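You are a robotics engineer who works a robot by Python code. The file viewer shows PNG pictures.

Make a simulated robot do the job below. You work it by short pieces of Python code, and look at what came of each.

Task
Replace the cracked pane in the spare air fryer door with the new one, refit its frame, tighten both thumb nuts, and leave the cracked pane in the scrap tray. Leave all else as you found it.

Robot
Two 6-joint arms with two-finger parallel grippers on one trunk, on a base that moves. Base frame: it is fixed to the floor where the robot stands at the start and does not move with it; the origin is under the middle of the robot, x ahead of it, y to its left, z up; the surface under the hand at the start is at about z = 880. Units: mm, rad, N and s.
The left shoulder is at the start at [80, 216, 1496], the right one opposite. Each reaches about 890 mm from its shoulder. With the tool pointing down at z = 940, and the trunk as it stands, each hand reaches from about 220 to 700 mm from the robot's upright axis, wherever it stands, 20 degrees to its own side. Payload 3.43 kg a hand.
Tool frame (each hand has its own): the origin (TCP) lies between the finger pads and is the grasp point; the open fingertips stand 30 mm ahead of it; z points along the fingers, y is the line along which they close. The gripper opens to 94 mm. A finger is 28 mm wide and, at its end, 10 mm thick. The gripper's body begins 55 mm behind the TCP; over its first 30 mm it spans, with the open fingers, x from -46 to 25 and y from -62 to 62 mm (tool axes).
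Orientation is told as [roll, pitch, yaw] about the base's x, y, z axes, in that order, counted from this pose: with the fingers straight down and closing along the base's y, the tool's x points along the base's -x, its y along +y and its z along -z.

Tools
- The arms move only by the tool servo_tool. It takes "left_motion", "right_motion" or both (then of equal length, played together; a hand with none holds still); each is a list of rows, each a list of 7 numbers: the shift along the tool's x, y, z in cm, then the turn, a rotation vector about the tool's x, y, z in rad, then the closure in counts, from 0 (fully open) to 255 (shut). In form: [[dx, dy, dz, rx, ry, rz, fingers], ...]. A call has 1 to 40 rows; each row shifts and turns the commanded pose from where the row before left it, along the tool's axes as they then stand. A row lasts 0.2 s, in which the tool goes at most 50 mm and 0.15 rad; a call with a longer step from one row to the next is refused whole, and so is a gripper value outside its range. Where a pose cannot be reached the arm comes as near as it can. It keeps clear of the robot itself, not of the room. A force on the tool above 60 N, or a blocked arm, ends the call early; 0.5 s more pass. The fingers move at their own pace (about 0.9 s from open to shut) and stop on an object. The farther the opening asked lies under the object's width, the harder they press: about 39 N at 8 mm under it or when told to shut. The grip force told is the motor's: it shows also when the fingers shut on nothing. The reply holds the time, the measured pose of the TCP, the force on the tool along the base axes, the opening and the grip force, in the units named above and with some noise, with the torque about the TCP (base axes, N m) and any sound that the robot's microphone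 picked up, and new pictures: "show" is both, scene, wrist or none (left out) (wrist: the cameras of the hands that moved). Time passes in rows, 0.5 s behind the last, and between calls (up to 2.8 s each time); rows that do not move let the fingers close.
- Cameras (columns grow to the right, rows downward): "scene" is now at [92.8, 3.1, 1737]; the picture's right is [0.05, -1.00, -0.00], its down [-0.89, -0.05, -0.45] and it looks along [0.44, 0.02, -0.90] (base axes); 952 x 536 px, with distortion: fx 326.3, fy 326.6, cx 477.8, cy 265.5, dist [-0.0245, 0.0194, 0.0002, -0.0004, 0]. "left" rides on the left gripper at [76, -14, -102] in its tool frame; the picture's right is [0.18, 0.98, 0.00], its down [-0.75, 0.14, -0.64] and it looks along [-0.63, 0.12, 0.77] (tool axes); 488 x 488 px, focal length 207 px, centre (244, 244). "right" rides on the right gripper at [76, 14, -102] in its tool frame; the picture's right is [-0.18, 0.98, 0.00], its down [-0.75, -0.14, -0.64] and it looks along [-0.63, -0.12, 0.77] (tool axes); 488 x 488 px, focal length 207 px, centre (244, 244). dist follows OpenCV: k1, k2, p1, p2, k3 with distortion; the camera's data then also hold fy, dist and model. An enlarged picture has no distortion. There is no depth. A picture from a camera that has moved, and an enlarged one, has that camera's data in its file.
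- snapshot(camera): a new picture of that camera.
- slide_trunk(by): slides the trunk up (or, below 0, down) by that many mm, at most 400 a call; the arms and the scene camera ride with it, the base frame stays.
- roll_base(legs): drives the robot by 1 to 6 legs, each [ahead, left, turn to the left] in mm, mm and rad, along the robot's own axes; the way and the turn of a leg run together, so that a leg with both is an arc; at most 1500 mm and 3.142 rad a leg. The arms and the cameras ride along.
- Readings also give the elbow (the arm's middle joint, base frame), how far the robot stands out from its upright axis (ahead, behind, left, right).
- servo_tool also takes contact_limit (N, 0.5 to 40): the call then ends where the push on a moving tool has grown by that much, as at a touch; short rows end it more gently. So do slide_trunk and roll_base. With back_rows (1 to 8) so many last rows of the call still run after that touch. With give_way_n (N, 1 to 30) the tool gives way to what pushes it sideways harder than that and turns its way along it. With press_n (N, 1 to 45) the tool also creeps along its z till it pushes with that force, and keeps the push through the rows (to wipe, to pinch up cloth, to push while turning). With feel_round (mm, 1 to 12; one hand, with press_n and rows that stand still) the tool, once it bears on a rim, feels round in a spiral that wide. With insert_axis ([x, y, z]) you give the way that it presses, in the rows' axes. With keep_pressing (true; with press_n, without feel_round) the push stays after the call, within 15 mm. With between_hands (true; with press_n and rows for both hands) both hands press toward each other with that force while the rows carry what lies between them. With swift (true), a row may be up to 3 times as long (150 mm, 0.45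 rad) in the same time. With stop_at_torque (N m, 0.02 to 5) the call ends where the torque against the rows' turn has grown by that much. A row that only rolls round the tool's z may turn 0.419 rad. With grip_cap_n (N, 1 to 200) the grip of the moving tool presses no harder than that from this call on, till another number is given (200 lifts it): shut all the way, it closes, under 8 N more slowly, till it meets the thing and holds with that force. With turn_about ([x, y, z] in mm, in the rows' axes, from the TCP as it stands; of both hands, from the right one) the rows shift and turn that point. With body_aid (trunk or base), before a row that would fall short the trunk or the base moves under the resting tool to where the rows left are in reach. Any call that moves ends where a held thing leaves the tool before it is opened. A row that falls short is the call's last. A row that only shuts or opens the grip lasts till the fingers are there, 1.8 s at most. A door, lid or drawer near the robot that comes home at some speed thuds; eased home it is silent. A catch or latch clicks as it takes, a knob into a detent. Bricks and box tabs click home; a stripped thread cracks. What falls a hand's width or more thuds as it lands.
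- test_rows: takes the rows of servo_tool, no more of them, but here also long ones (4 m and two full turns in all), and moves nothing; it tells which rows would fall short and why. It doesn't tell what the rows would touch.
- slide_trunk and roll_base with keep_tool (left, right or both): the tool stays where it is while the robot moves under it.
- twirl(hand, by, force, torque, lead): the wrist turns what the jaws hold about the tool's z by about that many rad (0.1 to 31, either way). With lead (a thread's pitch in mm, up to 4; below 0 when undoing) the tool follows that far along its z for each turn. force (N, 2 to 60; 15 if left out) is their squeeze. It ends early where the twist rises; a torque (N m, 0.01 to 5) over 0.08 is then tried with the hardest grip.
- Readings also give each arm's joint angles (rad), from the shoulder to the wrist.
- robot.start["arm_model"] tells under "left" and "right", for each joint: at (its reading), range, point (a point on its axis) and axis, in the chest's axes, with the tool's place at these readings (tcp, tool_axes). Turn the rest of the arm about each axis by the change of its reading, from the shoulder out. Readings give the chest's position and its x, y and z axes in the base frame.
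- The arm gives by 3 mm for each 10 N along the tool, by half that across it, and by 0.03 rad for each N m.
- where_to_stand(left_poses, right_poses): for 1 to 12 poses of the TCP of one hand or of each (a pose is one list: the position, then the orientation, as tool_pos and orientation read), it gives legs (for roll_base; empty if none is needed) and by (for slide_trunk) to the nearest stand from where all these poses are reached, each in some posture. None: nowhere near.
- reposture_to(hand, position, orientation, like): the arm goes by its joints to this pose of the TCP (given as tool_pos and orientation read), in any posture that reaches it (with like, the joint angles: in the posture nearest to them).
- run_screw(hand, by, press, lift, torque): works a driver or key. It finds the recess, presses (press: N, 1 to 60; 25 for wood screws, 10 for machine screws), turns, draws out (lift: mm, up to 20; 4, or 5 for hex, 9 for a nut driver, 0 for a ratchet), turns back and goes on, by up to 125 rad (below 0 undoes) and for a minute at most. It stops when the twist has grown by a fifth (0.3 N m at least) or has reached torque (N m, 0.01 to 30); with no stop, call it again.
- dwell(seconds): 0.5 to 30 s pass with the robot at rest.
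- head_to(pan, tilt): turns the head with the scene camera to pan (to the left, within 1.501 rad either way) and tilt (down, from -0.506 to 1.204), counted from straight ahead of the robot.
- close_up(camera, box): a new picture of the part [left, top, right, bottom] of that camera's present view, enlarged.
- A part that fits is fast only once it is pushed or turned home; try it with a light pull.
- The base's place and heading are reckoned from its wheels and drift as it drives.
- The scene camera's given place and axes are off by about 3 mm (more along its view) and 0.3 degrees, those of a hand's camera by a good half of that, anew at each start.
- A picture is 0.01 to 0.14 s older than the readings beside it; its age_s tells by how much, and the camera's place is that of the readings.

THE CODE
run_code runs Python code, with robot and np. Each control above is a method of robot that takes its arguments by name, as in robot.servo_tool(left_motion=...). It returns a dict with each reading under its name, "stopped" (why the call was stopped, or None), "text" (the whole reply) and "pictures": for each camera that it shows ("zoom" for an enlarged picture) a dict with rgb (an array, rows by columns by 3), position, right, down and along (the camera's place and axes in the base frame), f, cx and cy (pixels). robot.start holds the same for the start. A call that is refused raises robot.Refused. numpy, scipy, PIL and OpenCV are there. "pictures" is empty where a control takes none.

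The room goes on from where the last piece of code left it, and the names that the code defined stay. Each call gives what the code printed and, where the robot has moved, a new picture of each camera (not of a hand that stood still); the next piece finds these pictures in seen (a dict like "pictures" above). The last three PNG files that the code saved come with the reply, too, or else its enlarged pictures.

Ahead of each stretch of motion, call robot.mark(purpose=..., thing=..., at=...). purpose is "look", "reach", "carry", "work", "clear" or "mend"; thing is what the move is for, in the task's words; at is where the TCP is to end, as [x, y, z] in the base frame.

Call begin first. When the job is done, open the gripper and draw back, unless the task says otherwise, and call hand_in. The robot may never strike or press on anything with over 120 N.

Request:
begin()

```text
The code runs in /workdir/runs/start0.
clock: 0.0
left_tool_pos: [610.2, 186.8, 1056.3]
left_orientation: [0.0, 0.001, 0.0]
left_contact_force: [0.0, 0.2, 0.0]
left_moment: [-0.01, -0.02, -0.05]
left_opening: 94.2
left_grip_force: 0.1
left_joint angles: [-0.054, 0.536, 0.0, 1.339, 0.0, -1.874, 0.054]
left_elbow: [295.6, 205.2, 1203.2]
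right_tool_pos: [497.4, -399.9, 1057.9]
right_orientation: [0.002, 0.0, 0.0]
right_contact_force: [0.0, -0.5, 0.1]
right_moment: [0.0, 0.0, 0.0]
right_opening: 94.0
right_grip_force: 0.0
right_joint angles: [0.417, 0.326, 0.0, 1.672, 0.0, -1.998, -0.417]
right_elbow: [217.2, -279.0, 1161.8]
trunk travel left (down, up): [-827.0, 13.0]
robot x, y, heading: [-1.1, 1.1, 0.0]
stands out: [656.0, 332.0, 307.0, 462.0]
chest position: [0.1, -0.3, 1494.7]
chest axes: [[1.0, 0.0, -0.0003], [0.0, 1.0, 0.0], [0.0003, 0.0, 1.0]]
head pan, tilt: [0.051, 1.11]
at 0 s; pictures: scene, right, left
```

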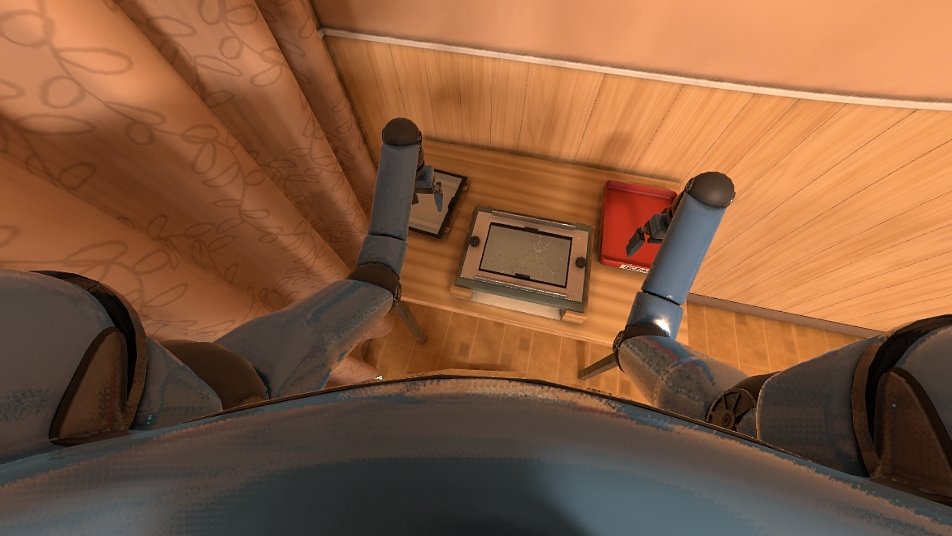

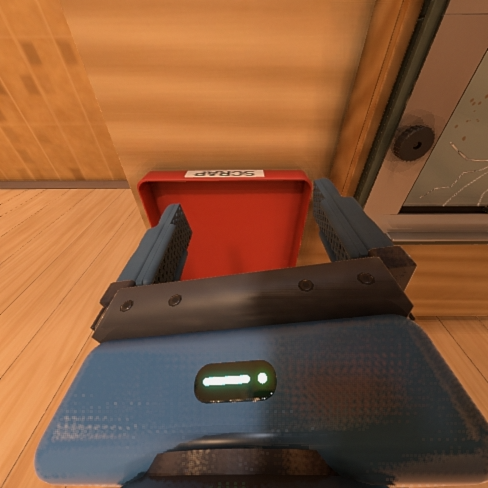

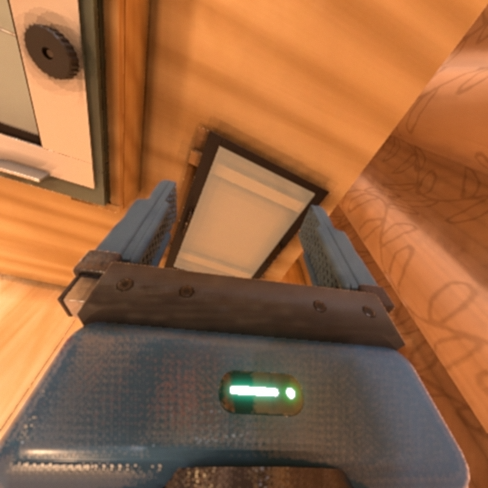

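```python
import numpy as np, cv2
from PIL import Image
print(robot.start.keys())
for k,v in robot.start.items():
    if k not in('pictures','text'): print(k, v)
for k,p in robot.start['pictures'].items():
    print(k,{a:b for a,b in p.items() if a!='rgb'})
r=robot.close_up(camera='scene',box=[440,190,610,330])
Image.fromarray(r['pictures']['zoom']['rgb']).save('a.png')
print({a:b for a,b in r['pictures']['zoom'].items() if a!='rgb'}, r['pictures']['zoom']['rgb'].shape)
r=robot.close_up(camera='scene',box=[390,150,500,260])
Image.fromarray(r['pictures']['zoom']['rgb']).save('b.png')
r=robot.close_up(camera='scene',box=[370,120,730,380])
Image.fromarray(r['pictures']['zoom']['rgb']).save('c.png')
```

```text
dict_keys(['stopped', 'text', 'clock', 'left_tool_pos', 'left_orientation', 'left_contact_force', 'left_moment', 'left_opening', 'left_grip_force', 'left_joint angles', 'left_elbow', 'right_tool_pos', 'right_orientation', 'right_contact_force', 'right_moment', 'right_opening', 'right_grip_force', 'right_joint angles', 'right_elbow', 'trunk travel left (down, up)', 'robot x, y, heading', 'stands out', 'chest position', 'chest axes', 'head pan, tilt', 'pictures', 'arm_model'])
stopped None
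clock 0.0
left_tool_pos [610.2, 186.8, 1056.3]
left_orientation [0.0, 0.001, 0.0]
left_contact_force [0.0, 0.2, 0.0]
left_moment [-0.01, -0.02, -0.05]
left_opening 94.2
left_grip_force 0.1
left_joint angles [-0.054, 0.536, 0.0, 1.339, 0.0, -1.874, 0.054]
left_elbow [295.6, 205.2, 1203.2]
right_tool_pos [497.4, -399.9, 1057.9]
right_orientation [0.002, 0.0, 0.0]
right_contact_force [0.0, -0.5, 0.1]
right_moment [0.0, 0.0, 0.0]
right_opening 94.0
right_grip_force 0.0
right_joint angles [0.417, 0.326, 0.0, 1.672, 0.0, -1.998, -0.417]
right_elbow [217.2, -279.0, 1161.8]
trunk travel left (down, up) [-827.0, 13.0]
robot x, y, heading [-1.1, 1.1, 0.0]
stands out [656.0, 332.0, 307.0, 462.0]
chest position [0.1, -0.3, 1494.7]
chest axes [[1.0, 0.0, -0.0003], [0.0, 1.0, 0.0], [0.0003, 0.0, 1.0]]
head pan, tilt [0.051, 1.11]
arm_model {'left': {'at': [-0.05463, 0.53529, 0.0, 1.33919, 0.0, -1.87431, 0.05463], 'range': [[-1.8675, 1.8675], [-1.15192, 2.16421], [0.0, 0.0], [0.03491, 2.56563], [-2.86234, 2.86234], [-2.00713, 2.00713], [-3.00197, 3.00197]], 'point': [[79.6, 215.7, 102.1], [79.6, 215.7, 0.2], [135.0, 212.7, -93.3], [296.1, 203.9, -292.6], [403.9, 198.0, -297.5], [609.7, 186.7, -232.9], [609.7, 186.7, -302.9]], 'axis': [[-0.0003, 0.0, 1.0], [-0.0546, -0.9985, 0.0], [0.0, 0.0, 0.0], [-0.0546, -0.9985, 0.0], [-0.9528, 0.0521, -0.2992], [-0.0546, -0.9985, 0.0], [-0.0004, 0.0, 1.0]], 'slides': [False, False, False, False, False, False, False], 'tcp': [609.8, 186.7, -437.9], 'tool_axes': [[-1.0, 0.0, -0.0004], [0.0, 1.0, 0.0], [0.0004, 0.0, -1.0]]}, 'right': {'at': [0.41661, 0.32725, 0.0, 1.67115, -0.00017, -1.9984, -0.41661], 'range': [[-1.8675, 1.8675], [-1.15192, 2.16421], [0.0, 0.0], [0.03491, 2.56563], [-2.86234, 2.86234], [-2.00713, 2.00713], [-3.00197, 3.00197]], 'point':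 [[79.6, -215.6, 102.1], [79.6, -215.6, 0.2], [111.6, -229.7, -102.7], [218.3, -276.9, -331.0], [316.9, -320.5, -322.5], [496.5, -400.0, -232.9], [496.5, -400.0, -302.9]], 'axis': [[0.0003, 0.0, -1.0], [-0.4046, -0.9145, -0.0001], [0.0, 0.0, 0.0], [-0.4046, -0.9145, -0.0001], [0.832, -0.3682, 0.415], [-0.4047, -0.9145, 0.0], [0.0002, -0.0001, -1.0]], 'slides': [False, False, False, False, False, False, False], 'tcp': [496.6, -400.1, -437.9], 'tool_axes': [[-1.0, 0.0, -0.0002], [0.0, 1.0, -0.0001], [0.0002, -0.0001, -1.0]]}}
scene {'position': array([  92.8,    3.1, 1737. ]), 'right': array([ 5.150e-02, -9.987e-01, -1.000e-04]), 'down': array([-0.8943, -0.0461, -0.445 ]), 'along': array([ 0.4444,  0.023 , -0.8955]), 'f': 326.3, 'cx': 477.8, 'cy': 265.5, 'fy': 326.6, 'dist': array([-0.0245,  0.0194,  0.0002, -0.0004,  0.    ]), 'model': 'radial', 'age_s': 0.044}
right {'position': array([ 422.4, -386.2, 1159.1]), 'right': array([0.185 , 0.9827, 0.001 ]), 'down': array([ 0.7534, -0.1424,  0.642 ]), 'along': array([ 0.631 , -0.118 , -0.7668]), 'f': 207.3, 'cx': 244.0, 'cy': 244.0, 'age_s': 0.043}
left {'position': array([ 533.3,  171.3, 1159.8]), 'right': array([-0.1844,  0.9828,  0.0019]), 'down': array([0.7543, 0.1403, 0.6414]), 'along': array([ 0.6301,  0.1196, -0.7672]), 'f': 207.3, 'cx': 244.0, 'cy': 244.0, 'age_s': 0.045}
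{'position': array([  92.8,    3.1, 1737. ]), 'right': array([ 5.150e-02, -9.987e-01, -1.000e-04]), 'down': array([-0.8943, -0.0461, -0.445 ]), 'along': array([ 0.4444,  0.023 , -0.8955]), 'f': 1246.5, 'cx': 294.5, 'cy': 289.4, 'age_s': 0.044} (537, 952, 3)
at 0 s; pictures: a.png, b.png, c.png
```

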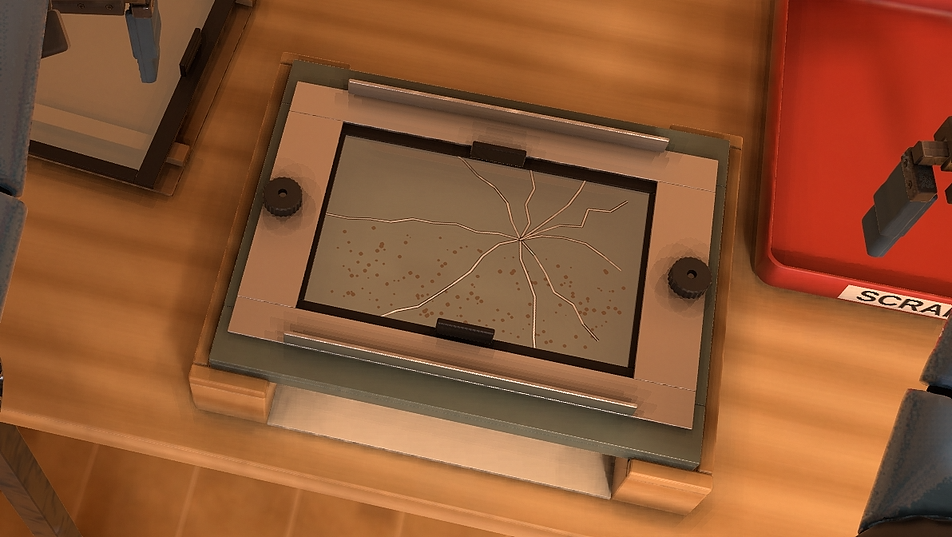

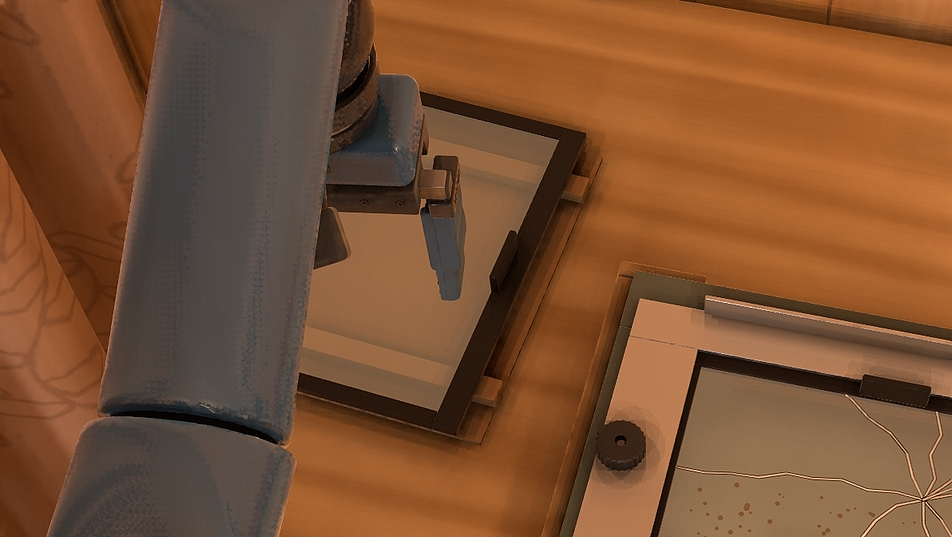

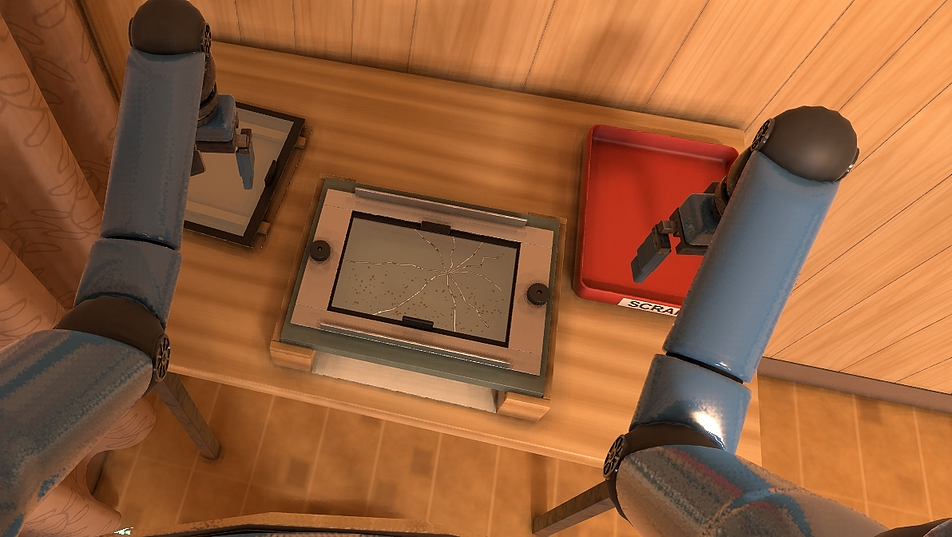

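```python
Z={}
def zoom(cam,box,name):
    r=robot.close_up(camera=cam,box=box)
    p=r['pictures']['zoom']; Z[name]=p
    Image.fromarray(p['rgb']).save(name+'.png')
    print(name,p['rgb'].shape,p['f'],p['cx'],p['cy'])
    return p
zoom('scene',[445,198,545,318],'s1')
zoom('scene',[520,208,605,328],'s2')
zoom('left',[0,0,170,230],'l1')
```

```text
s1 (537, 952, 3) 1458.1 398.6 301.8
s2 (537, 952, 3) 1455.2 96.9 257.1
l1 (488, 488, 3) 439.8 517.7 517.7
at 0 s; pictures: s1.png, s2.png, l1.png
```

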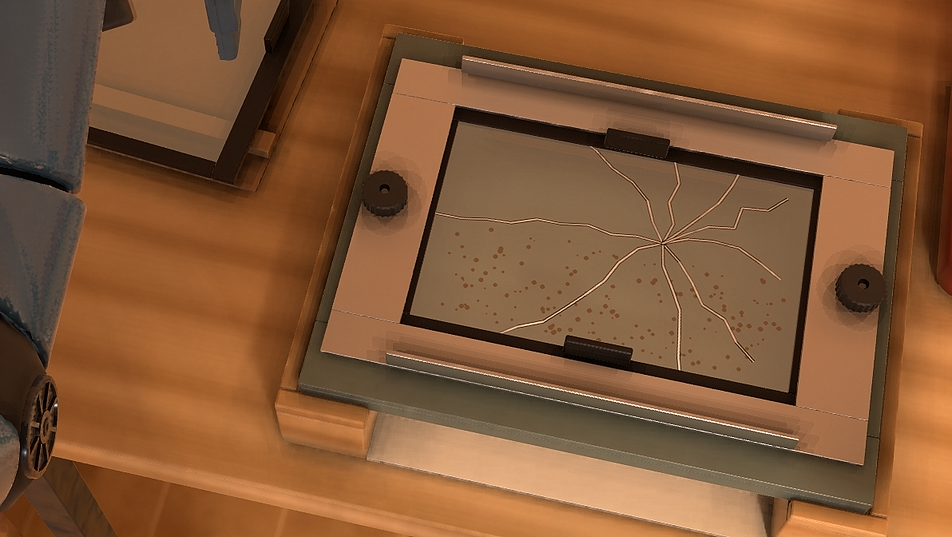

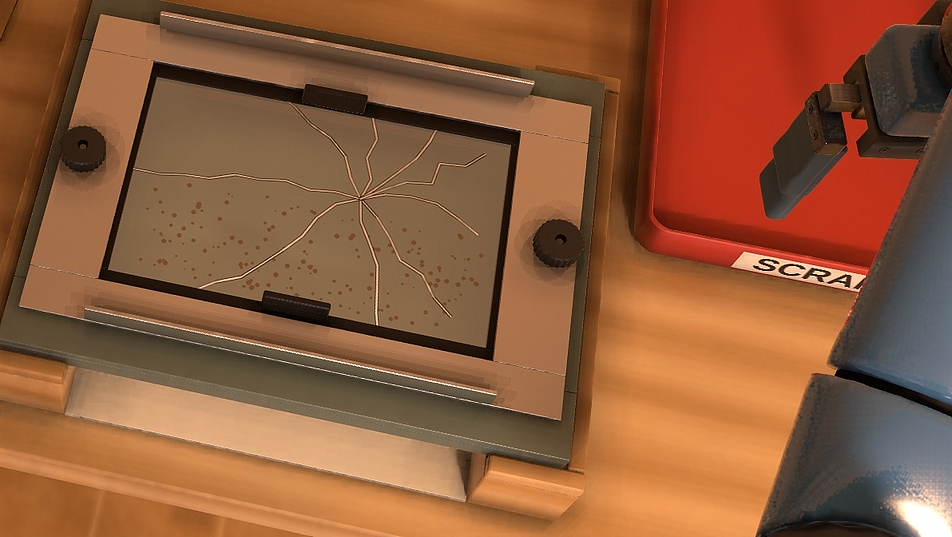

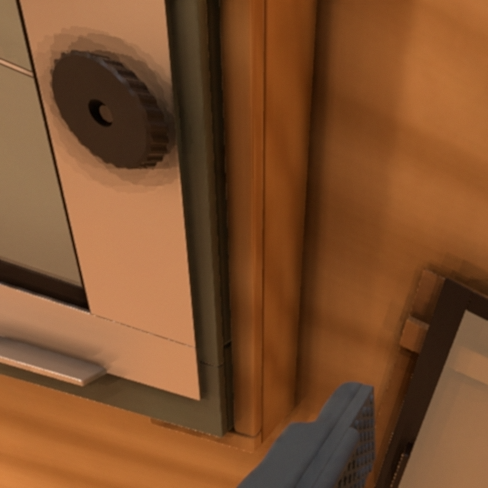

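```python
zoom('right',[310,20,488,290],'r1')
zoom('left',[150,110,350,310],'l2')
zoom('scene',[440,190,610,330],'s0')
```

```text
r1 (488, 488, 3) 374.7 47.0 404.9
l2 (488, 488, 3) 505.8 229.4 327.0
s0 (537, 952, 3) 1246.5 294.5 289.4
at 0 s; pictures: r1.png, l2.png, s0.png
```

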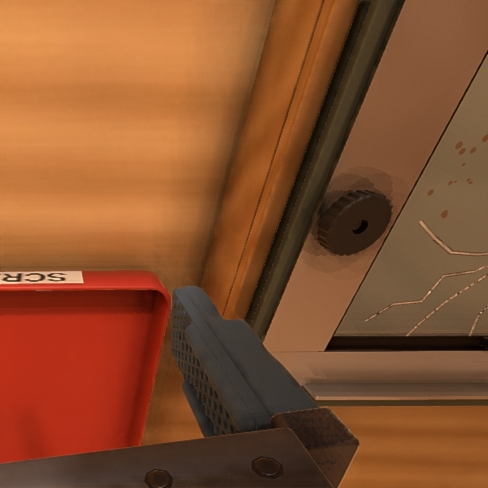

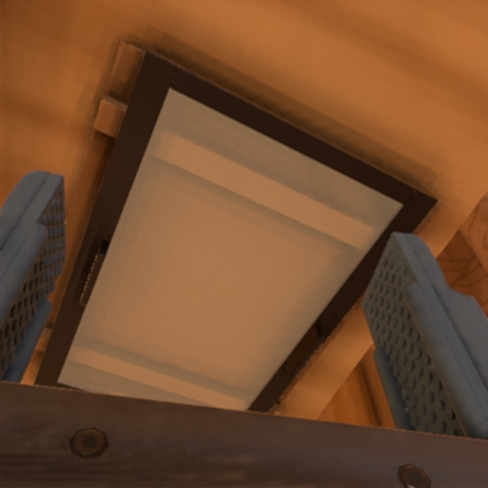

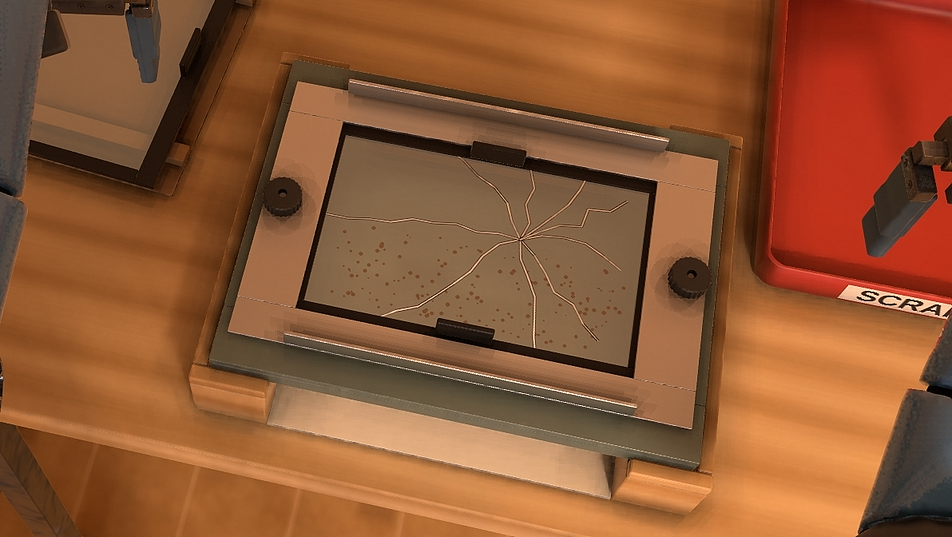

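```python
def ray(p,u,v):
    if 'dist' in p and p.get('dist') is not None:
        K=np.array([[p['f'],0,p['cx']],[0,p.get('fy',p['f']),p['cy']],[0,0,1]])
        x,y=cv2.undistortPoints(np.array([[[u,v]]],float),K,np.array(p['dist']))[0,0]
    else:
        x=(u-p['cx'])/p['f']; y=(v-p['cy'])/p['f']
    d=np.array(p['along'])+x*np.array(p['right'])+y*np.array(p['down'])
    return np.array(p['position'],float), d/np.linalg.norm(d)
def onz(p,u,v,z):
    o,d=ray(p,u,v); return o+d*(z-o[2])/d[2]
def tri(*obs):
    A=np.zeros((3,3));b=np.zeros(3);R=[]
    for p,u,v in obs:
        o,d=ray(p,u,v);M=np.eye(3)-np.outer(d,d);A+=M;b+=M@o;R.append((o,M))
    X=np.linalg.solve(A,b)
    return X,[round(float(np.linalg.norm(M@(X-o))),2) for o,M in R]
def proj(p,X):
    d=np.array(X,float)-np.array(p['position'])
    z=d@np.array(p['along']); x=d@np.array(p['right'])/z; y=d@np.array(p['down'])/z
    if 'dist' in p and p.get('dist') is not None:
        k1,k2,p1,p2,k3=p['dist']; r2=x*x+y*y; k=1+k1*r2+k2*r2*r2+k3*r2**3
        x,y=x*k+2*p1*x*y+p2*(r2+2*x*x), y*k+p1*(r2+2*y*y)+2*p2*x*y
    return np.array([p['f']*x+p['cx'], p.get('fy',p['f'])*y+p['cy']])
np.set_printoptions(precision=1,suppress=True)
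s0,s1,s2,l1,l2,r1=[Z[k] for k in('s0','s1','s2','l1','l2','r1')]
print('Lnut',tri((s1,384.5,188.5),(l1,100,112)))
print('Rnut',tri((s2,561,240),(r1,360,226)))
print('frame far-left',tri((s1,402,59),(l1,199,399)))
print('frame inner far-left',tri((s1,456,106),(l1,90,311)))
print('frame inner far-right',tri((s2,521,130),(r1,328,350)))
print('lip far-left top',tri((s1,462,57),(l1,83,382)))
print('door far-left',tri((s1,397,34),(l1,222,437)))
print('new pane near-right corner',tri((s1,234,184),(l2,147,52)))
print('new pane inner near-right corner',tri((s1,218,162),(l2,169,88)))
print('rest bar near-right',tri((s1,268,153),(l2,102,97)))
```

```text
Lnut (array([550.1,  36.4, 967.2]), [1.73, 1.73])
Rnut (array([ 497.7, -250.7,  970.9]), [0.57, 0.57])
frame far-left (array([659.4,  30.4, 950.5]), [1.37, 1.37])
frame inner far-left (array([623.8,  -6. , 950.8]), [1.64, 1.64])
frame inner far-right (array([ 578.9, -236.3,  958.4]), [2.1, 2.1])
lip far-left top (array([651. ,  -8.6, 966.6]), [1.61, 1.61])
door far-left (array([682.3,  34.7, 947.1]), [1.0, 1.0])
new pane near-right corner (array([594.7, 141.7, 890.6]), [1.71, 1.71])
new pane inner near-right corner (array([607.4, 153.7, 896.6]), [2.24, 2.24])
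rest bar near-right (array([619.7, 121. , 890.5]), [2.11, 2.11])
at 0 s; pictures: none, as the robot has not moved
```

```python
def P(n,p,u,v,z): 
    X=onz(p,u,v,z); print(n,X); return X
zf=953
a=P('frame FL',s0,297.5,81.5,zf);b=P('frame FR',s0,718,160,zf);c=P('frame NR',s0,692,428,zf);d=P('frame NL',s0,228,331,zf)
print(np.linalg.norm(a-b),np.linalg.norm(c-d),np.linalg.norm(a-d),np.linalg.norm(b-c),np.degrees(np.arctan2(*(a-b)[[0,1]])),np.degrees(np.arctan2(*(d-c)[[0,1]])), (a+b+c+d)/4)
a=P('in FL',s0,343,121.5,zf);b=P('in FR',s0,657.5,180.5,zf);c=P('in NR',s0,633.5,377.5,zf);d=P('in NL',s0,297,307,zf)
print(np.linalg.norm(a-b),np.linalg.norm(c-d),np.linalg.norm(a-d),np.linalg.norm(b-c),(a+b+c+d)/4)
P('Lnut',s0,282.5,193,968);P('Rnut',s0,691,274,968)
P('far lip top L',s0,349,80,968);P('far lip top R',s0,670,139,968)
P('near lip top L',s0,284,333,968);P('near lip top R',s0,636,407,968)
P('far tab top L',s0,472,142,963);P('far tab top R',s0,526,152,963)
P('near tab top L',s0,438,320,963);P('near tab top R',s0,494,331,963)
P('door FL',s0,293,60,950);P('door FR',s0,730,140,950);P('door NR',s0,700,463,950);P('door NL',s0,209,358,950)
c0=zoom('scene',[370,120,730,380],'c0')
P('table FR',c0,745,128,880);P('table far',c0,215,43,880);P('table near L',c0,170,373,880);P('table near R',c0,600,465,880)
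P('tray FL',c0,592,125,910);P('tray FR',c0,738,146,910);P('tray NL',c0,578,287,910);
sc=robot.start['pictures']['scene']; pr=robot.start['pictures']['right']; pl=robot.start['pictures']['left']
P('tray NR top (r)',pr,141,174,910);P('tray NL top (r)',pr,309,172,910)
```

```text
frame FL [659.5  30.1 953. ]
frame FR [ 604.9 -284.5  953. ]
frame NR [ 392.6 -246.3  953. ]
frame NL [447.5  67.5 953. ]
319.2761261842334 318.51198177057285 215.3470726525435 215.65386274256485 9.859883767702895 9.91450968453294 [ 526.1 -108.3  953. ]
in FL [624.7  -6.  953. ]
in FR [ 584.7 -238.3  953. ]
in NR [ 427.  -209.9  953. ]
in NL [468.3  20.8 953. ]
235.78998903029498 234.36095463303272 158.6830723966133 160.23799495728852 [ 526.2 -108.4  953. ]
Lnut [551.   35.4 968. ]
Rnut [ 500.5 -251.   968. ]
far lip top L [652.1  -9.  968. ]
far lip top R [ 611.5 -245.6  968. ]
near lip top L [441.1  28.3 968. ]
near lip top R [ 399.7 -206.   968. ]
far tab top L [ 604.7 -101.4  963. ]
far tab top R [ 598.  -140.8  963. ]
near tab top L [458.6 -76.4 963. ]
near tab top R [ 452.3 -114.6  963. ]
door FL [681.8  34.7 950. ]
door FR [ 625.  -296.3  950. ]
door NR [ 369.5 -250.3  950. ]
door NL [427.8  79.2 950. ]
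c0 (537, 952, 3) 668.9 326.2 300.3
table FR [ 868.7 -644.8  880. ]
table far [1015.5  247.7  880. ]
table near L [397.1 231.2 880. ]
table near R [ 301.9 -335.5  880. ]
tray FL [ 835.2 -381.   910. ]
tray FR [ 804.5 -603.1  910. ]
tray NL [ 542.  -325.2  910. ]
tray NR top (r) [ 494.5 -527.5  910. ]
tray NL top (r) [ 530.  -325.9  910. ]
at 0 s; pictures: c0.png
```

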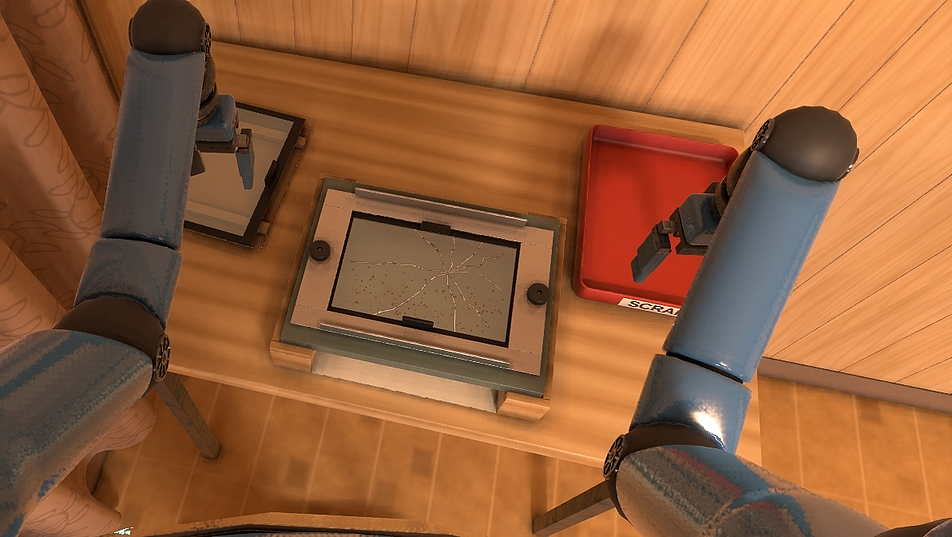

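```python
from scipy.spatial.transform import Rotation as Rot
from scipy.optimize import least_squares
R0=np.diag([-1.,1,-1])
def Rof(o): return Rot.from_euler('xyz',o).as_matrix()@R0
def oof(R): return Rot.from_matrix(R@R0.T).as_euler('xyz')
AM=robot.start['arm_model']
def fk(h,q,pts=False):
    m=AM[h]; R=np.eye(3); t=np.zeros(3); P_=[]
    for i in range(7):
        a=np.array(m['axis'][i]); p=np.array(m['point'][i]); P_.append(R@p+t)
        if np.linalg.norm(a)<.5: continue
        Ri=Rot.from_rotvec(a/np.linalg.norm(a)*(q[i]-m['at'][i])).as_matrix()
        t=t+R@(p-Ri@p); R=R@Ri
    out=(R@np.array(m['tcp'])+t, R@np.array(m['tool_axes']).T)
    return (out,P_) if pts else out
def ik(h,pos,R,q0=None):
    m=AM[h]; idx=[0,1,3,4,5,6]; q=np.array(m['at'] if q0 is None else q0,float)
    lo=np.array(m['range'])[idx,0]; hi=np.array(m['range'])[idx,1]
    def f(x):
        qq=q.copy();qq[idx]=x;p,Rr=fk(h,qq)
        return np.r_[p-pos,300*Rot.from_matrix(Rr@R.T).as_rotvec()]
    s=least_squares(f,np.clip(q[idx],lo+1e-4,hi-1e-4),bounds=(lo,hi)); q[idx]=s.x
    return q,np.linalg.norm(s.fun)
# new pane corners
for n,(u,v) in dict(NR=(147,52),NL=(438,201)).items(): P('new '+n,l2,u,v,894)
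b0=zoom('scene',[390,150,500,260],'b0')
P('new NR',b0,457,435,894);P('new FR',b0,586,133,894);P('tab',b0,513,231,906);P('tab',b0,494,283,906)
psi=-0.173; U=np.array([-np.sin(psi),np.cos(psi),0]); V=np.array([np.cos(psi),np.sin(psi),0]); C=np.array([526.,-108.3,0])
poses={'left':[('nut',145,0,990,0),('nutdown',240,-90,912,0),('newtab',255,150,926,0),('doortab',0,-74,982,-np.pi/2),('doortabhi',0,-74,1050,-np.pi/2),('lip',0,-106,985,-np.pi/2),('lipdown',20,170,912,-np.pi/2)],
'right':[('nut',-145,0,990,0),('nutdown',-240,-90,912,0),('lip',0,-106,985,np.pi/2),('liphi',0,-106,1040,np.pi/2),('lipdown',0,170,912,np.pi/2),('lipdownhi',0,170,1040,np.pi/2),('tab',0,-74,982,np.pi/2),('tray',-245,190,920,0),('trayhi',-245,190,1030,0)]}
for ahead,turn,dz in [(0,0,0),(0,0,-150),(100,psi,0),(130,psi,0),(100,psi,-40)]:
    print('--',ahead,turn,dz)
    Rb=Rot.from_euler('z',turn).as_matrix(); ob=ahead*V+np.array([0,0,1494.7+dz])
    for h in poses:
        s=''
        for n,u,v,z,yw in poses[h]:
            pos=Rb.T@(C+u*U+v*V+[0,0,z]-ob); q,e=ik(h,pos,Rb.T@Rof([0,0,psi+yw]))
            s+=f' {n}:{e:.0f}(e{q[3]:.2f},w{q[5]:.2f},r{q[6]:.2f})'
        print(h,s)
```

```text
new NR [592.8 143.5 894. ]
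new NL [638.4 311.9 894. ]
b0 (537, 952, 3) 1586.4 636.0 563.2
new NR [593.8 139.8 894. ]
new FR [838.4  76.  894. ]
tab [742.9 117.1 906. ]
tab [700.9 125.7 906. ]
-- 0 0 0
left  nut:0(e1.30,w-1.73,r0.19) nutdown:0(e1.47,w-1.61,r0.01) newtab:49(e0.22,w-1.08,r-0.02) doortab:0(e1.36,w-1.74,r-1.05) doortabhi:0(e1.53,w-1.94,r-1.05) lip:0(e1.49,w-1.78,r-1.01) lipdown:98(e0.22,w-1.02,r-1.25)
right  nut:0(e1.64,w-1.84,r0.09) nutdown:0(e1.70,w-1.64,r-0.17) lip:0(e1.83,w-1.86,r-1.05) liphi:6(e1.96,w-2.01,r-1.05) lipdown:36(e0.22,w-1.07,r-1.27) lipdownhi:0(e0.66,w-1.54,r-1.27) tab:0(e1.73,w-1.84,r-1.09) tray:29(e0.22,w-1.09,r-0.10) trayhi:0(e0.66,w-1.52,r-0.10)
-- 0 0 -150
left  nut:36(e1.55,w-2.01,r0.19) nutdown:15(e1.86,w-2.01,r0.01) newtab:0(e0.43,w-1.48,r-0.02) doortab:39(e1.63,w-2.01,r-1.05) doortabhi:85(e1.68,w-2.01,r-1.05) lip:52(e1.75,w-2.01,r-1.01) lipdown:45(e0.22,w-1.28,r-1.25)
right  nut:66(e1.91,w-2.01,r0.09) nutdown:24(e2.09,w-2.01,r-0.17) lip:73(e2.13,w-2.01,r-1.05) liphi:111(e2.22,w-2.01,r-1.05) lipdown:0(e0.76,w-1.62,r-1.27) lipdownhi:0(e1.04,w-1.97,r-1.27) tab:67(e2.02,w-2.01,r-1.09) tray:0(e0.83,w-1.67,r-0.10) trayhi:0(e1.06,w-1.96,r-0.10)
-- 100 -0.173 0
left  nut:0(e1.83,w-1.88,r0.24) nutdown:0(e1.88,w-1.63,r-0.03) newtab:0(e1.06,w-1.51,r-0.05) doortab:0(e1.82,w-1.85,r-0.88) doortabhi:13(e1.97,w-2.01,r-0.88) lip:0(e1.90,w-1.87,r-0.83) lipdown:0(e0.36,w-1.17,r-1.19)
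right  nut:0(e1.85,w-1.88,r0.15) nutdown:0(e1.87,w-1.63,r-0.15) lip:0(e1.96,w-1.87,r-0.90) liphi:9(e2.09,w-2.01,r-0.90) lipdown:0(e0.47,w-1.23,r-1.21) lipdownhi:0(e1.12,w-1.75,r-1.21) tab:0(e1.88,w-1.86,r-0.96) tray:0(e0.73,w-1.37,r-0.08) trayhi:0(e1.17,w-1.76,r-0.08)
-- 130 -0.173 0
left  nut:0(e1.92,w-1.89,r0.26) nutdown:0(e1.94,w-1.62,r-0.03) newtab:0(e1.22,w-1.57,r-0.05) doortab:0(e1.88,w-1.86,r-0.83) doortabhi:15(e2.04,w-2.01,r-0.83) lip:0(e1.96,w-1.87,r-0.76) lipdown:0(e0.76,w-1.36,r-1.17)
right  nut:0(e1.94,w-1.89,r0.17) nutdown:0(e1.94,w-1.62,r-0.17) lip:0(e2.02,w-1.87,r-0.84) liphi:10(e2.15,w-2.01,r-0.84) lipdown:0(e0.80,w-1.38,r-1.19) lipdownhi:0(e1.27,w-1.82,r-1.19) tab:0(e1.94,w-1.86,r-0.90) tray:0(e0.96,w-1.46,r-0.09) trayhi:0(e1.33,w-1.82,r-0.09)
-- 100 -0.173 -40
left  nut:0(e1.93,w-2.00,r0.24) nutdown:0(e2.00,w-1.76,r-0.03) newtab:0(e1.21,w-1.65,r-0.05) doortab:0(e1.91,w-1.98,r-0.88) doortabhi:41(e2.04,w-2.01,r-0.88) lip:0(e2.00,w-2.00,r-0.83) lipdown:0(e0.74,w-1.43,r-1.19)
right  nut:0(e1.95,w-2.00,r0.15) nutdown:0(e1.99,w-1.76,r-0.15) lip:0(e2.06,w-2.00,r-0.90) liphi:37(e2.17,w-2.01,r-0.90) lipdown:0(e0.78,w-1.45,r-1.21) lipdownhi:0(e1.21,w-1.86,r-1.21) tab:0(e1.98,w-1.99,r-0.96) tray:0(e0.94,w-1.53,r-0.08) trayhi:0(e1.27,w-1.87,r-0.08)
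at 0 s; pictures: b0.png
```

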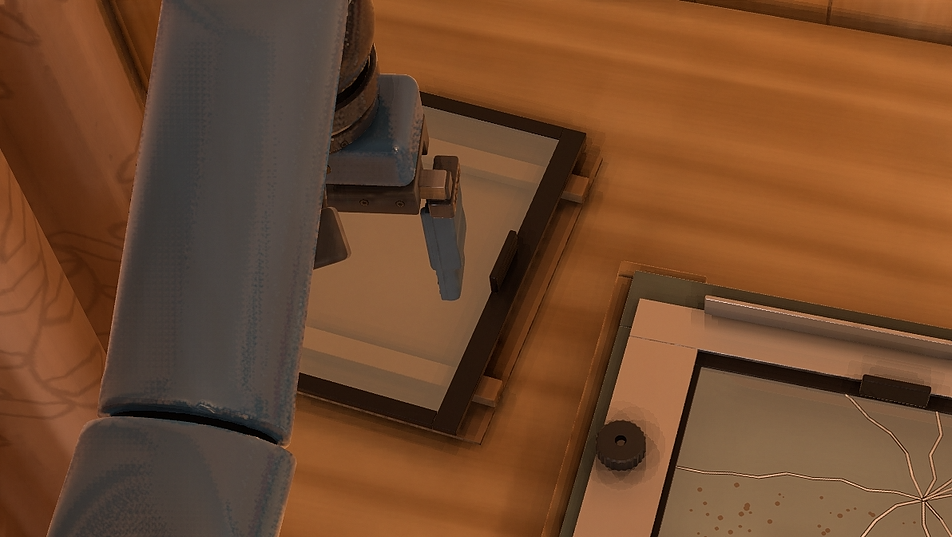

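```python
robot.mark(purpose='reach',thing='thumb nuts',at=[551,35,1056])
r=robot.roll_base(legs=[[120,-20,-0.173]])
print(r['text'])
last=r
zoom('scene',[400,225,580,365],'s3')
```

```text
clock: 2.0
left_tool_pos: [751.2, 49.6, 1058.6]
left_orientation: [-0.002, -0.002, -0.174]
left_contact_force: [-0.5, 0.5, 0.9]
left_moment: [-0.01, -0.03, 0.0]
left_opening: 94.2
left_grip_force: 0.1
left_joint angles: [-0.054, 0.536, 0.0, 1.339, 0.0, -1.874, 0.054]
left_elbow: [445.6, 119.5, 1203.2]
right_tool_pos: [536.1, -509.6, 1057.7]
right_orientation: [0.0, -0.002, -0.173]
right_contact_force: [-0.9, -0.1, -0.2]
right_moment: [0.01, -0.01, -0.02]
right_opening: 94.0
right_grip_force: 0.1
right_joint angles: [0.417, 0.328, 0.0, 1.669, 0.0, -1.997, -0.417]
right_elbow: [285.9, -341.9, 1164.8]
trunk travel left (down, up): [-827.0, 13.0]
robot x, y, heading: [122.4, -29.5, -0.173]
stands out: [655.0, 391.0, 350.0, 462.0]
chest position: [115.8, -28.5, 1495.7]
chest axes: [[0.985, -0.1727, 0.0015], [0.1727, 0.985, -0.0005], [-0.0014, 0.0008, 1.0]]
head pan, tilt: [0.051, 1.108]
s3 (537, 952, 3) 1247.9 428.8 155.0
at 2 s; pictures: scene, right, left, s3.png
```

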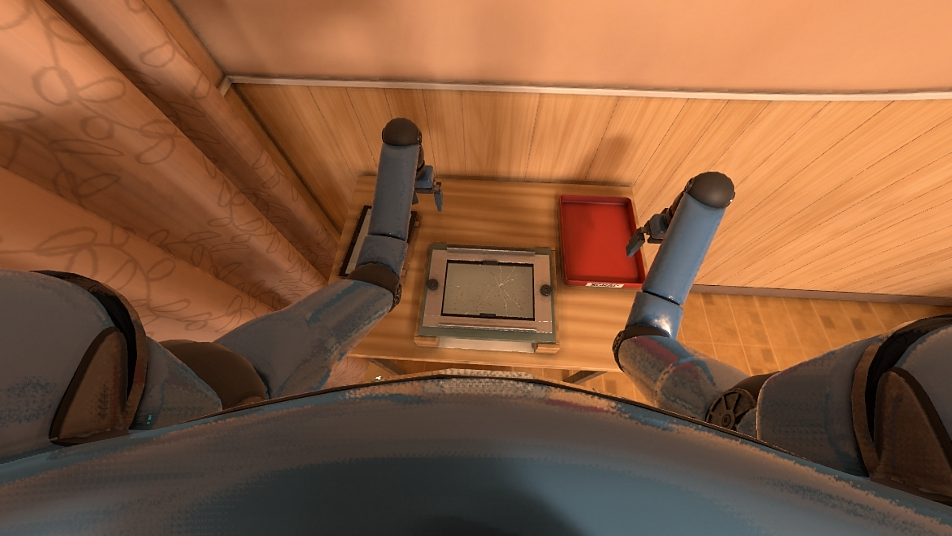

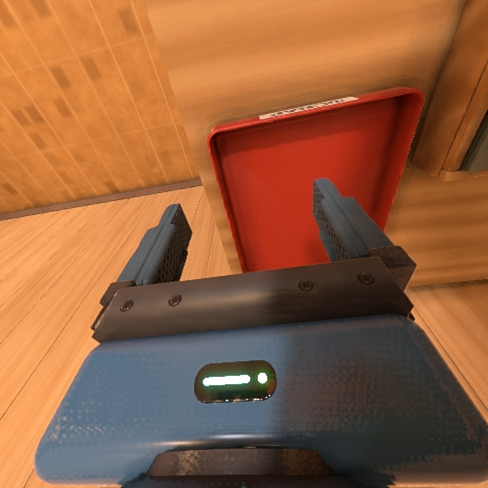

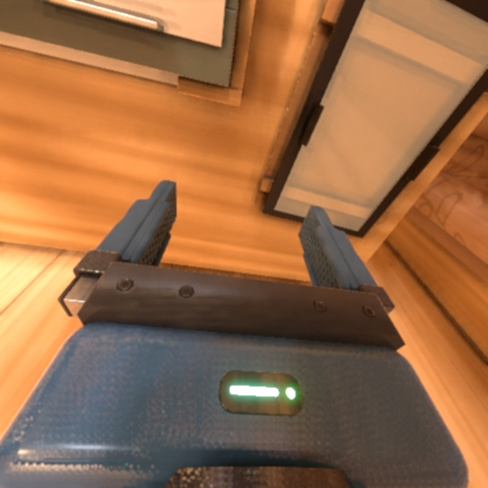

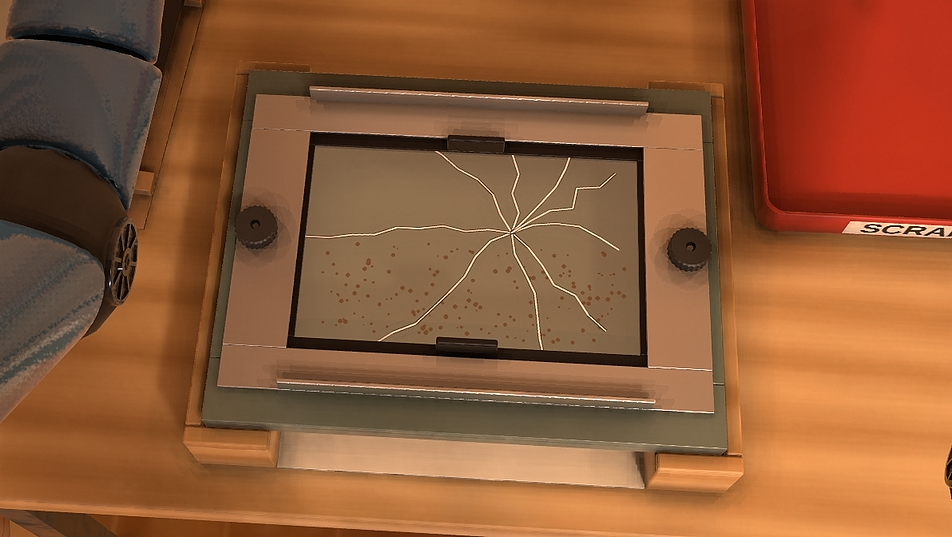

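```python
r=robot.snapshot(camera='scene'); print(r.keys()); print(r['text'])
sc=r['pictures']['scene']; print({a:b for a,b in sc.items() if a!='rgb'})
s3=zoom('scene',[400,225,580,365],'s3')
print(s3['position'])
a=P('frame FL',s3,256,94,zf);b=P('frame FR',s3,701,114.5,zf);c=P('frame NR',s3,714,412,zf);d=P('frame NL',s3,217.5,386,zf)
print(np.linalg.norm(a-b),np.linalg.norm(c-d),np.linalg.norm(a-d),np.linalg.norm(b-c),np.degrees(np.arctan2(*(a-b)[[0,1]])),np.degrees(np.arctan2(*(d-c)[[0,1]])), (a+b+c+d)/4)
P('Lnut',s3,256,222,968);P('Rnut',s3,691,246,968)
l3=zoom('left',[250,0,488,250],'l3')
l4=zoom('left',[0,0,260,260],'l4')
print(seen['left']['position'],l3['position'])
```

```text
dict_keys(['stopped', 'text', 'taken', 'pictures'])
taken
{'position': array([ 206.9,  -41.5, 1737.2]), 'right': array([-0.1, -1. ,  0. ]), 'down': array([-0.9,  0.1, -0.4]), 'along': array([ 0.4, -0.1, -0.9]), 'f': 326.3, 'cx': 477.8, 'cy': 265.5, 'fy': 326.6, 'dist': array([-0.,  0.,  0., -0.,  0.]), 'model': 'radial', 'age_s': 0.026}
s3 (537, 952, 3) 1247.9 428.8 155.0
[ 206.9  -41.5 1737.2]
frame FL [659.4  27.8 953. ]
frame FR [ 604.1 -286.6  953. ]
frame NR [ 391.9 -247.8  953. ]
frame NL [447.3  65.3 953. ]
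319.24254573914885 317.99273276097387 215.40748476130676 215.70385684497623 9.98243446054832 10.034966029960724 [ 525.7 -110.3  953. ]
Lnut [552.3  32.4 968. ]
Rnut [ 499.9 -253.6  968. ]
l3 (488, 488, 3) 404.6 11.7 476.3
l4 (488, 488, 3) 389.1 458.0 458.0
[ 672.3   47.  1160. ] [ 672.3   47.  1160. ]
at 2 s; pictures: s3.png, l3.png, l4.png
```

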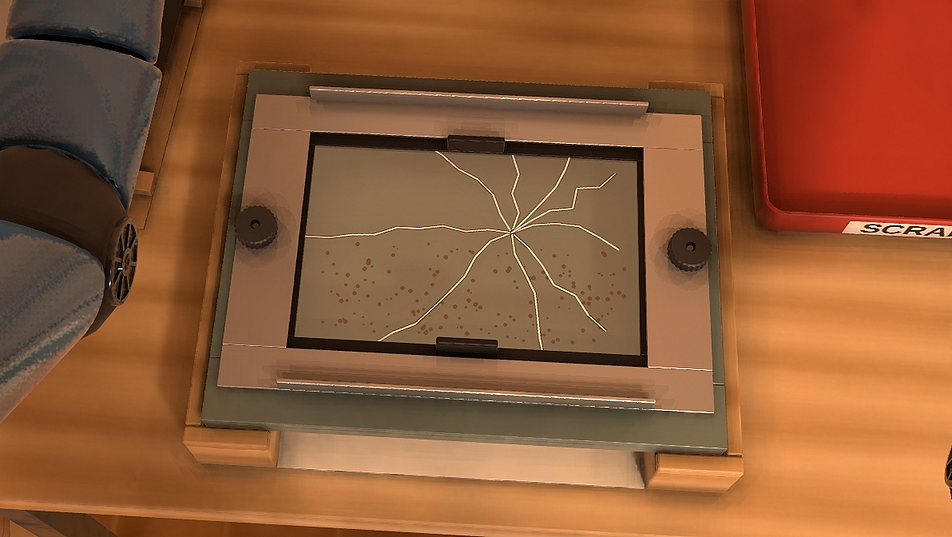

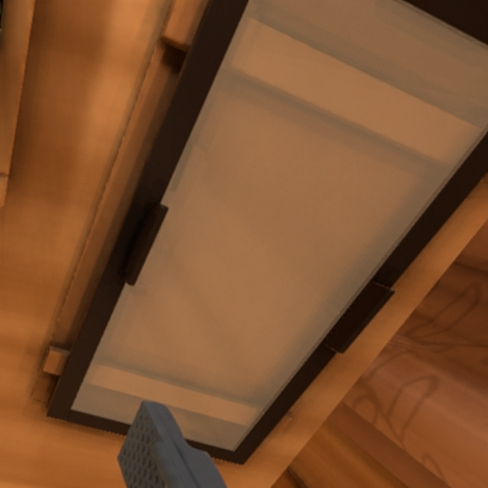

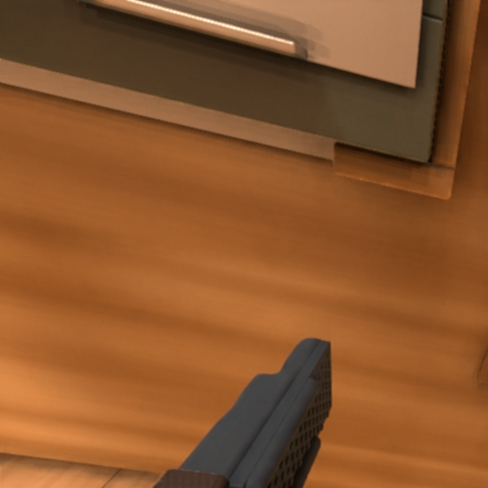

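```python
from scipy.spatial.transform import Slerp
from scipy.interpolate import PchipInterpolator
psi=-0.174; U=np.array([-np.sin(psi),np.cos(psi),0]); V=np.array([np.cos(psi),np.sin(psi),0]); EZ=np.array([0,0,1.])
C=np.array([525.8,-110.0,0])
def W(u,v,z): return C+u*U+v*V+z*EZ
def D(X): X=np.array(X,float); return np.array([(X-C)@U,(X-C)@V,X[2]])
def cnt(w): return float(np.clip(round(255*(1-w/94.)),0,255))
G={'left':0.,'right':0.}
def pose(h,r=None):
    r=r or last
    return np.array(r[h+'_tool_pos'],float),Rof(r[h+'_orientation'])
def path(h,wps,n=None,vmax=42,wmax=0.13,start=None,ease=True):
    """wps: list of (pos,R,grip); smooth path through them; returns poses per row"""
    p0,Rs=start or pose(h)
    ps=[p0]+[np.array(w[0],float) for w in wps]; Rr=[Rs]+[w[1] for w in wps]; gs=[G[h]]+[w[2] for w in wps]
    rv=[np.zeros(3)]
    for R in Rr[1:]: rv.append(Rot.from_matrix(R@Rs.T).as_rotvec())
    seg=[max(np.linalg.norm(ps[i+1]-ps[i])/vmax,np.linalg.norm(rv[i+1]-rv[i])/wmax,1e-3) for i in range(len(wps))]
    s=np.r_[0,np.cumsum(seg)]
    f=PchipInterpolator(s,np.c_[ps,rv,gs]) if len(wps)>1 else (lambda x: np.c_[ps,rv,gs][0]+np.outer(np.array(x)/s[-1],np.diff(np.c_[ps,rv,gs],axis=0)[0]))
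    N=n or max(1,int(np.ceil(s[-1]*1.25))+1)
    while True:
        t=np.arange(0,N+1)/N
        if ease:
            a=0.2; tt=np.where(t<a,t*t/(2*a),np.where(t>1-a,(1-a)-(1-t)**2/(2*a),t-a/2))/(1-a)
        else: tt=t
        Y=f(tt*s[-1])
        ok=np.linalg.norm(np.diff(Y[:,:3],axis=0),axis=1).max()<49 and np.linalg.norm(np.diff(Y[:,3:6],axis=0),axis=1).max()<0.145
        if ok or n: break
        N+=1
    rows=[]
    for i in range(N):
        Ra=Rot.from_rotvec(Y[i,3:6]).as_matrix()@Rs; Rb=Rot.from_rotvec(Y[i+1,3:6]).as_matrix()@Rs
        rows.append([*map(float,Ra.T@(Y[i+1,:3]-Y[i,:3])/10),*map(float,Rot.from_matrix(Ra.T@Rb).as_rotvec()),float(np.clip(round(Y[i+1,6]),0,255))])
    return rows
def rep(r,hs=('left','right')):
    print('t',r['clock'],'stopped:',r['stopped'])
    for h in hs:
        print(' ',h,'pos',r[h+'_tool_pos'],'door',D(r[h+'_tool_pos']),'ori',r[h+'_orientation'],'F',r[h+'_contact_force'],'M',r[h+'_moment'],'open',r[h+'_opening'],'grip',r[h+'_grip_force'])
    known=('clock','left_','right_','trunk travel','robot x','stands out','chest','head pan')
    for l in r['text'].split('\n'):
        if not l.startswith(known) or 'mean' in l: print('  >',l)
def servo(left=None,right=None,**kw):
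    global last
    a={}
    if left is not None: a['left_motion']=left
    if right is not None: a['right_motion']=right
    r=robot.servo_tool(**a,**kw); last=r
    if left is not None: G['left']=left[-1][6]
    if right is not None: G['right']=right[-1][6]
    rep(r,[h for h in('left','right') if h+'_motion' in a]); return r
def both(wl,wr,**k):
    n=max(len(path('left',wl,**k)),len(path('right',wr,**k)))
    return path('left',wl,n=n,**k),path('right',wr,n=n,**k)
def Ry(y): return Rof([0,0,psi+y])
L,R_=both([([552.3,32.6,1018],Ry(0),cnt(52))],[([499.9,-253.4,1018],Ry(0),cnt(52))])
print(len(L),robot.test_rows(left_motion=L,right_motion=R_)['text'])
robot.mark(purpose='reach',thing='thumb nuts',at=[552,33,1018])
r=servo(L,R_)
la=zoom('left',[150,110,330,290],'la'); ra=zoom('right',[150,110,330,290],'ra')
```

```text
9 every row is in reach
t 4.7 stopped: None
  left pos [553.1, 30.9, 1015.8] door [ 143.5    2.5 1015.8] ori [0.006, 0.004, -0.172] F [-0.5, 0.9, -0.7] M [-0.03, 0.01, 0.0] open 56.2 grip 0.0
  right pos [502.6, -252.6, 1019.1] door [-144.5    1.8 1019.1] ori [-0.001, 0.008, -0.176] F [-0.1, 0.0, -0.2] M [-0.04, -0.04, -0.01] open 56.0 grip 0.0
  > left joints allow a turn about the tool's z of: [3.142, -2.618]
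  > right joints allow a turn about the tool's z of: [2.793, -3.142]
la (488, 488, 3) 562.0 254.8 363.3
ra (488, 488, 3) 562.0 254.8 363.3
at 5 s; pictures: scene, right, left, la.png, ra.png
```

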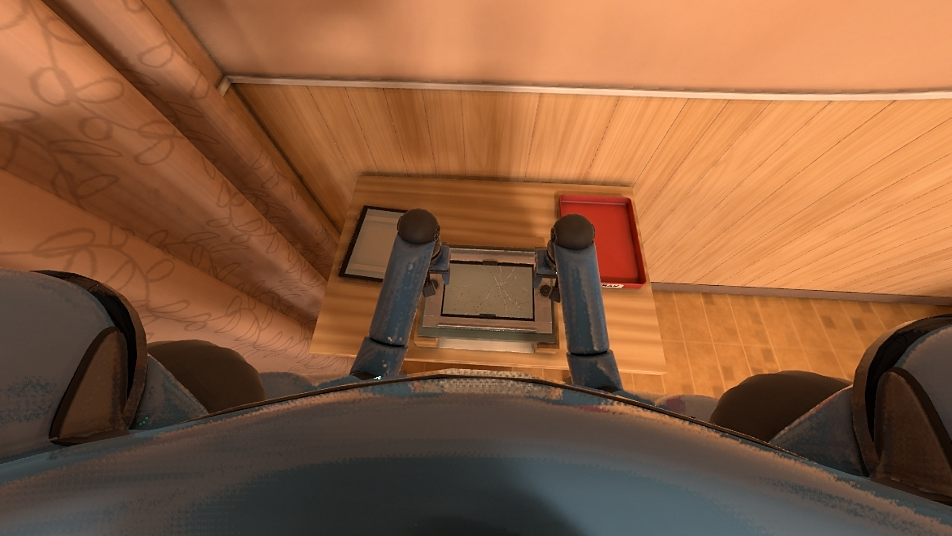

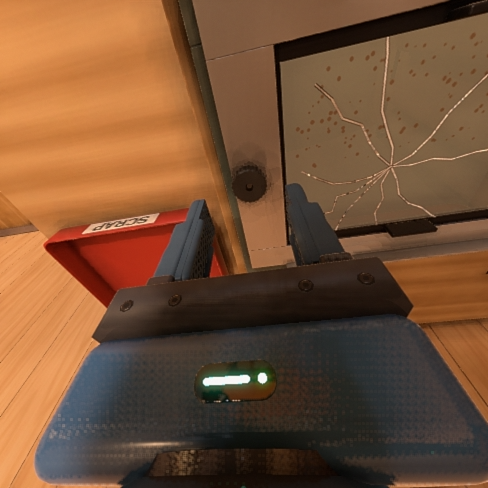

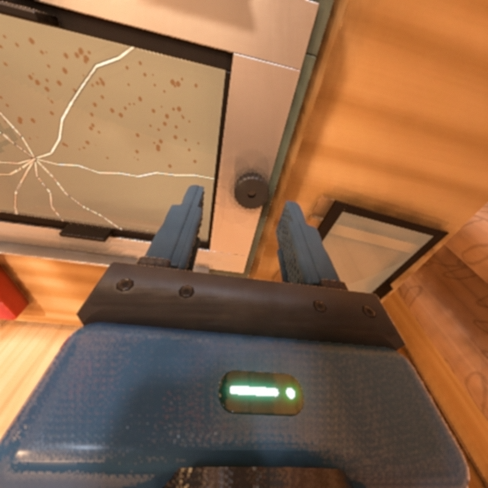

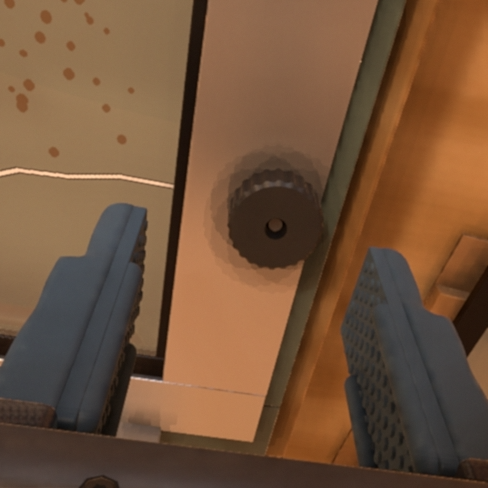

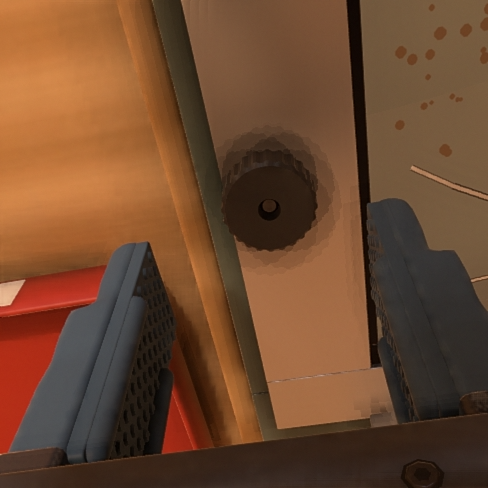

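```python
lb=zoom('left',[0,120,150,270],'lb'); rb=zoom('right',[320,110,470,260],'rb')
print(la['position'],lb['position'],ra['position'],rb['position'])
s4=zoom('scene',[330,190,450,300],'s4')
```

```text
lb (488, 488, 3) 674.4 793.8 403.4
rb (488, 488, 3) 674.4 -247.3 435.9
[ 475.2   27.5 1119. ] [ 475.2   27.5 1119. ] [ 433.6 -225.1 1119.7] [ 433.6 -225.1 1119.7]
s4 (537, 952, 3) 1586.4 904.5 368.4
at 5 s; pictures: lb.png, rb.png, s4.png
```

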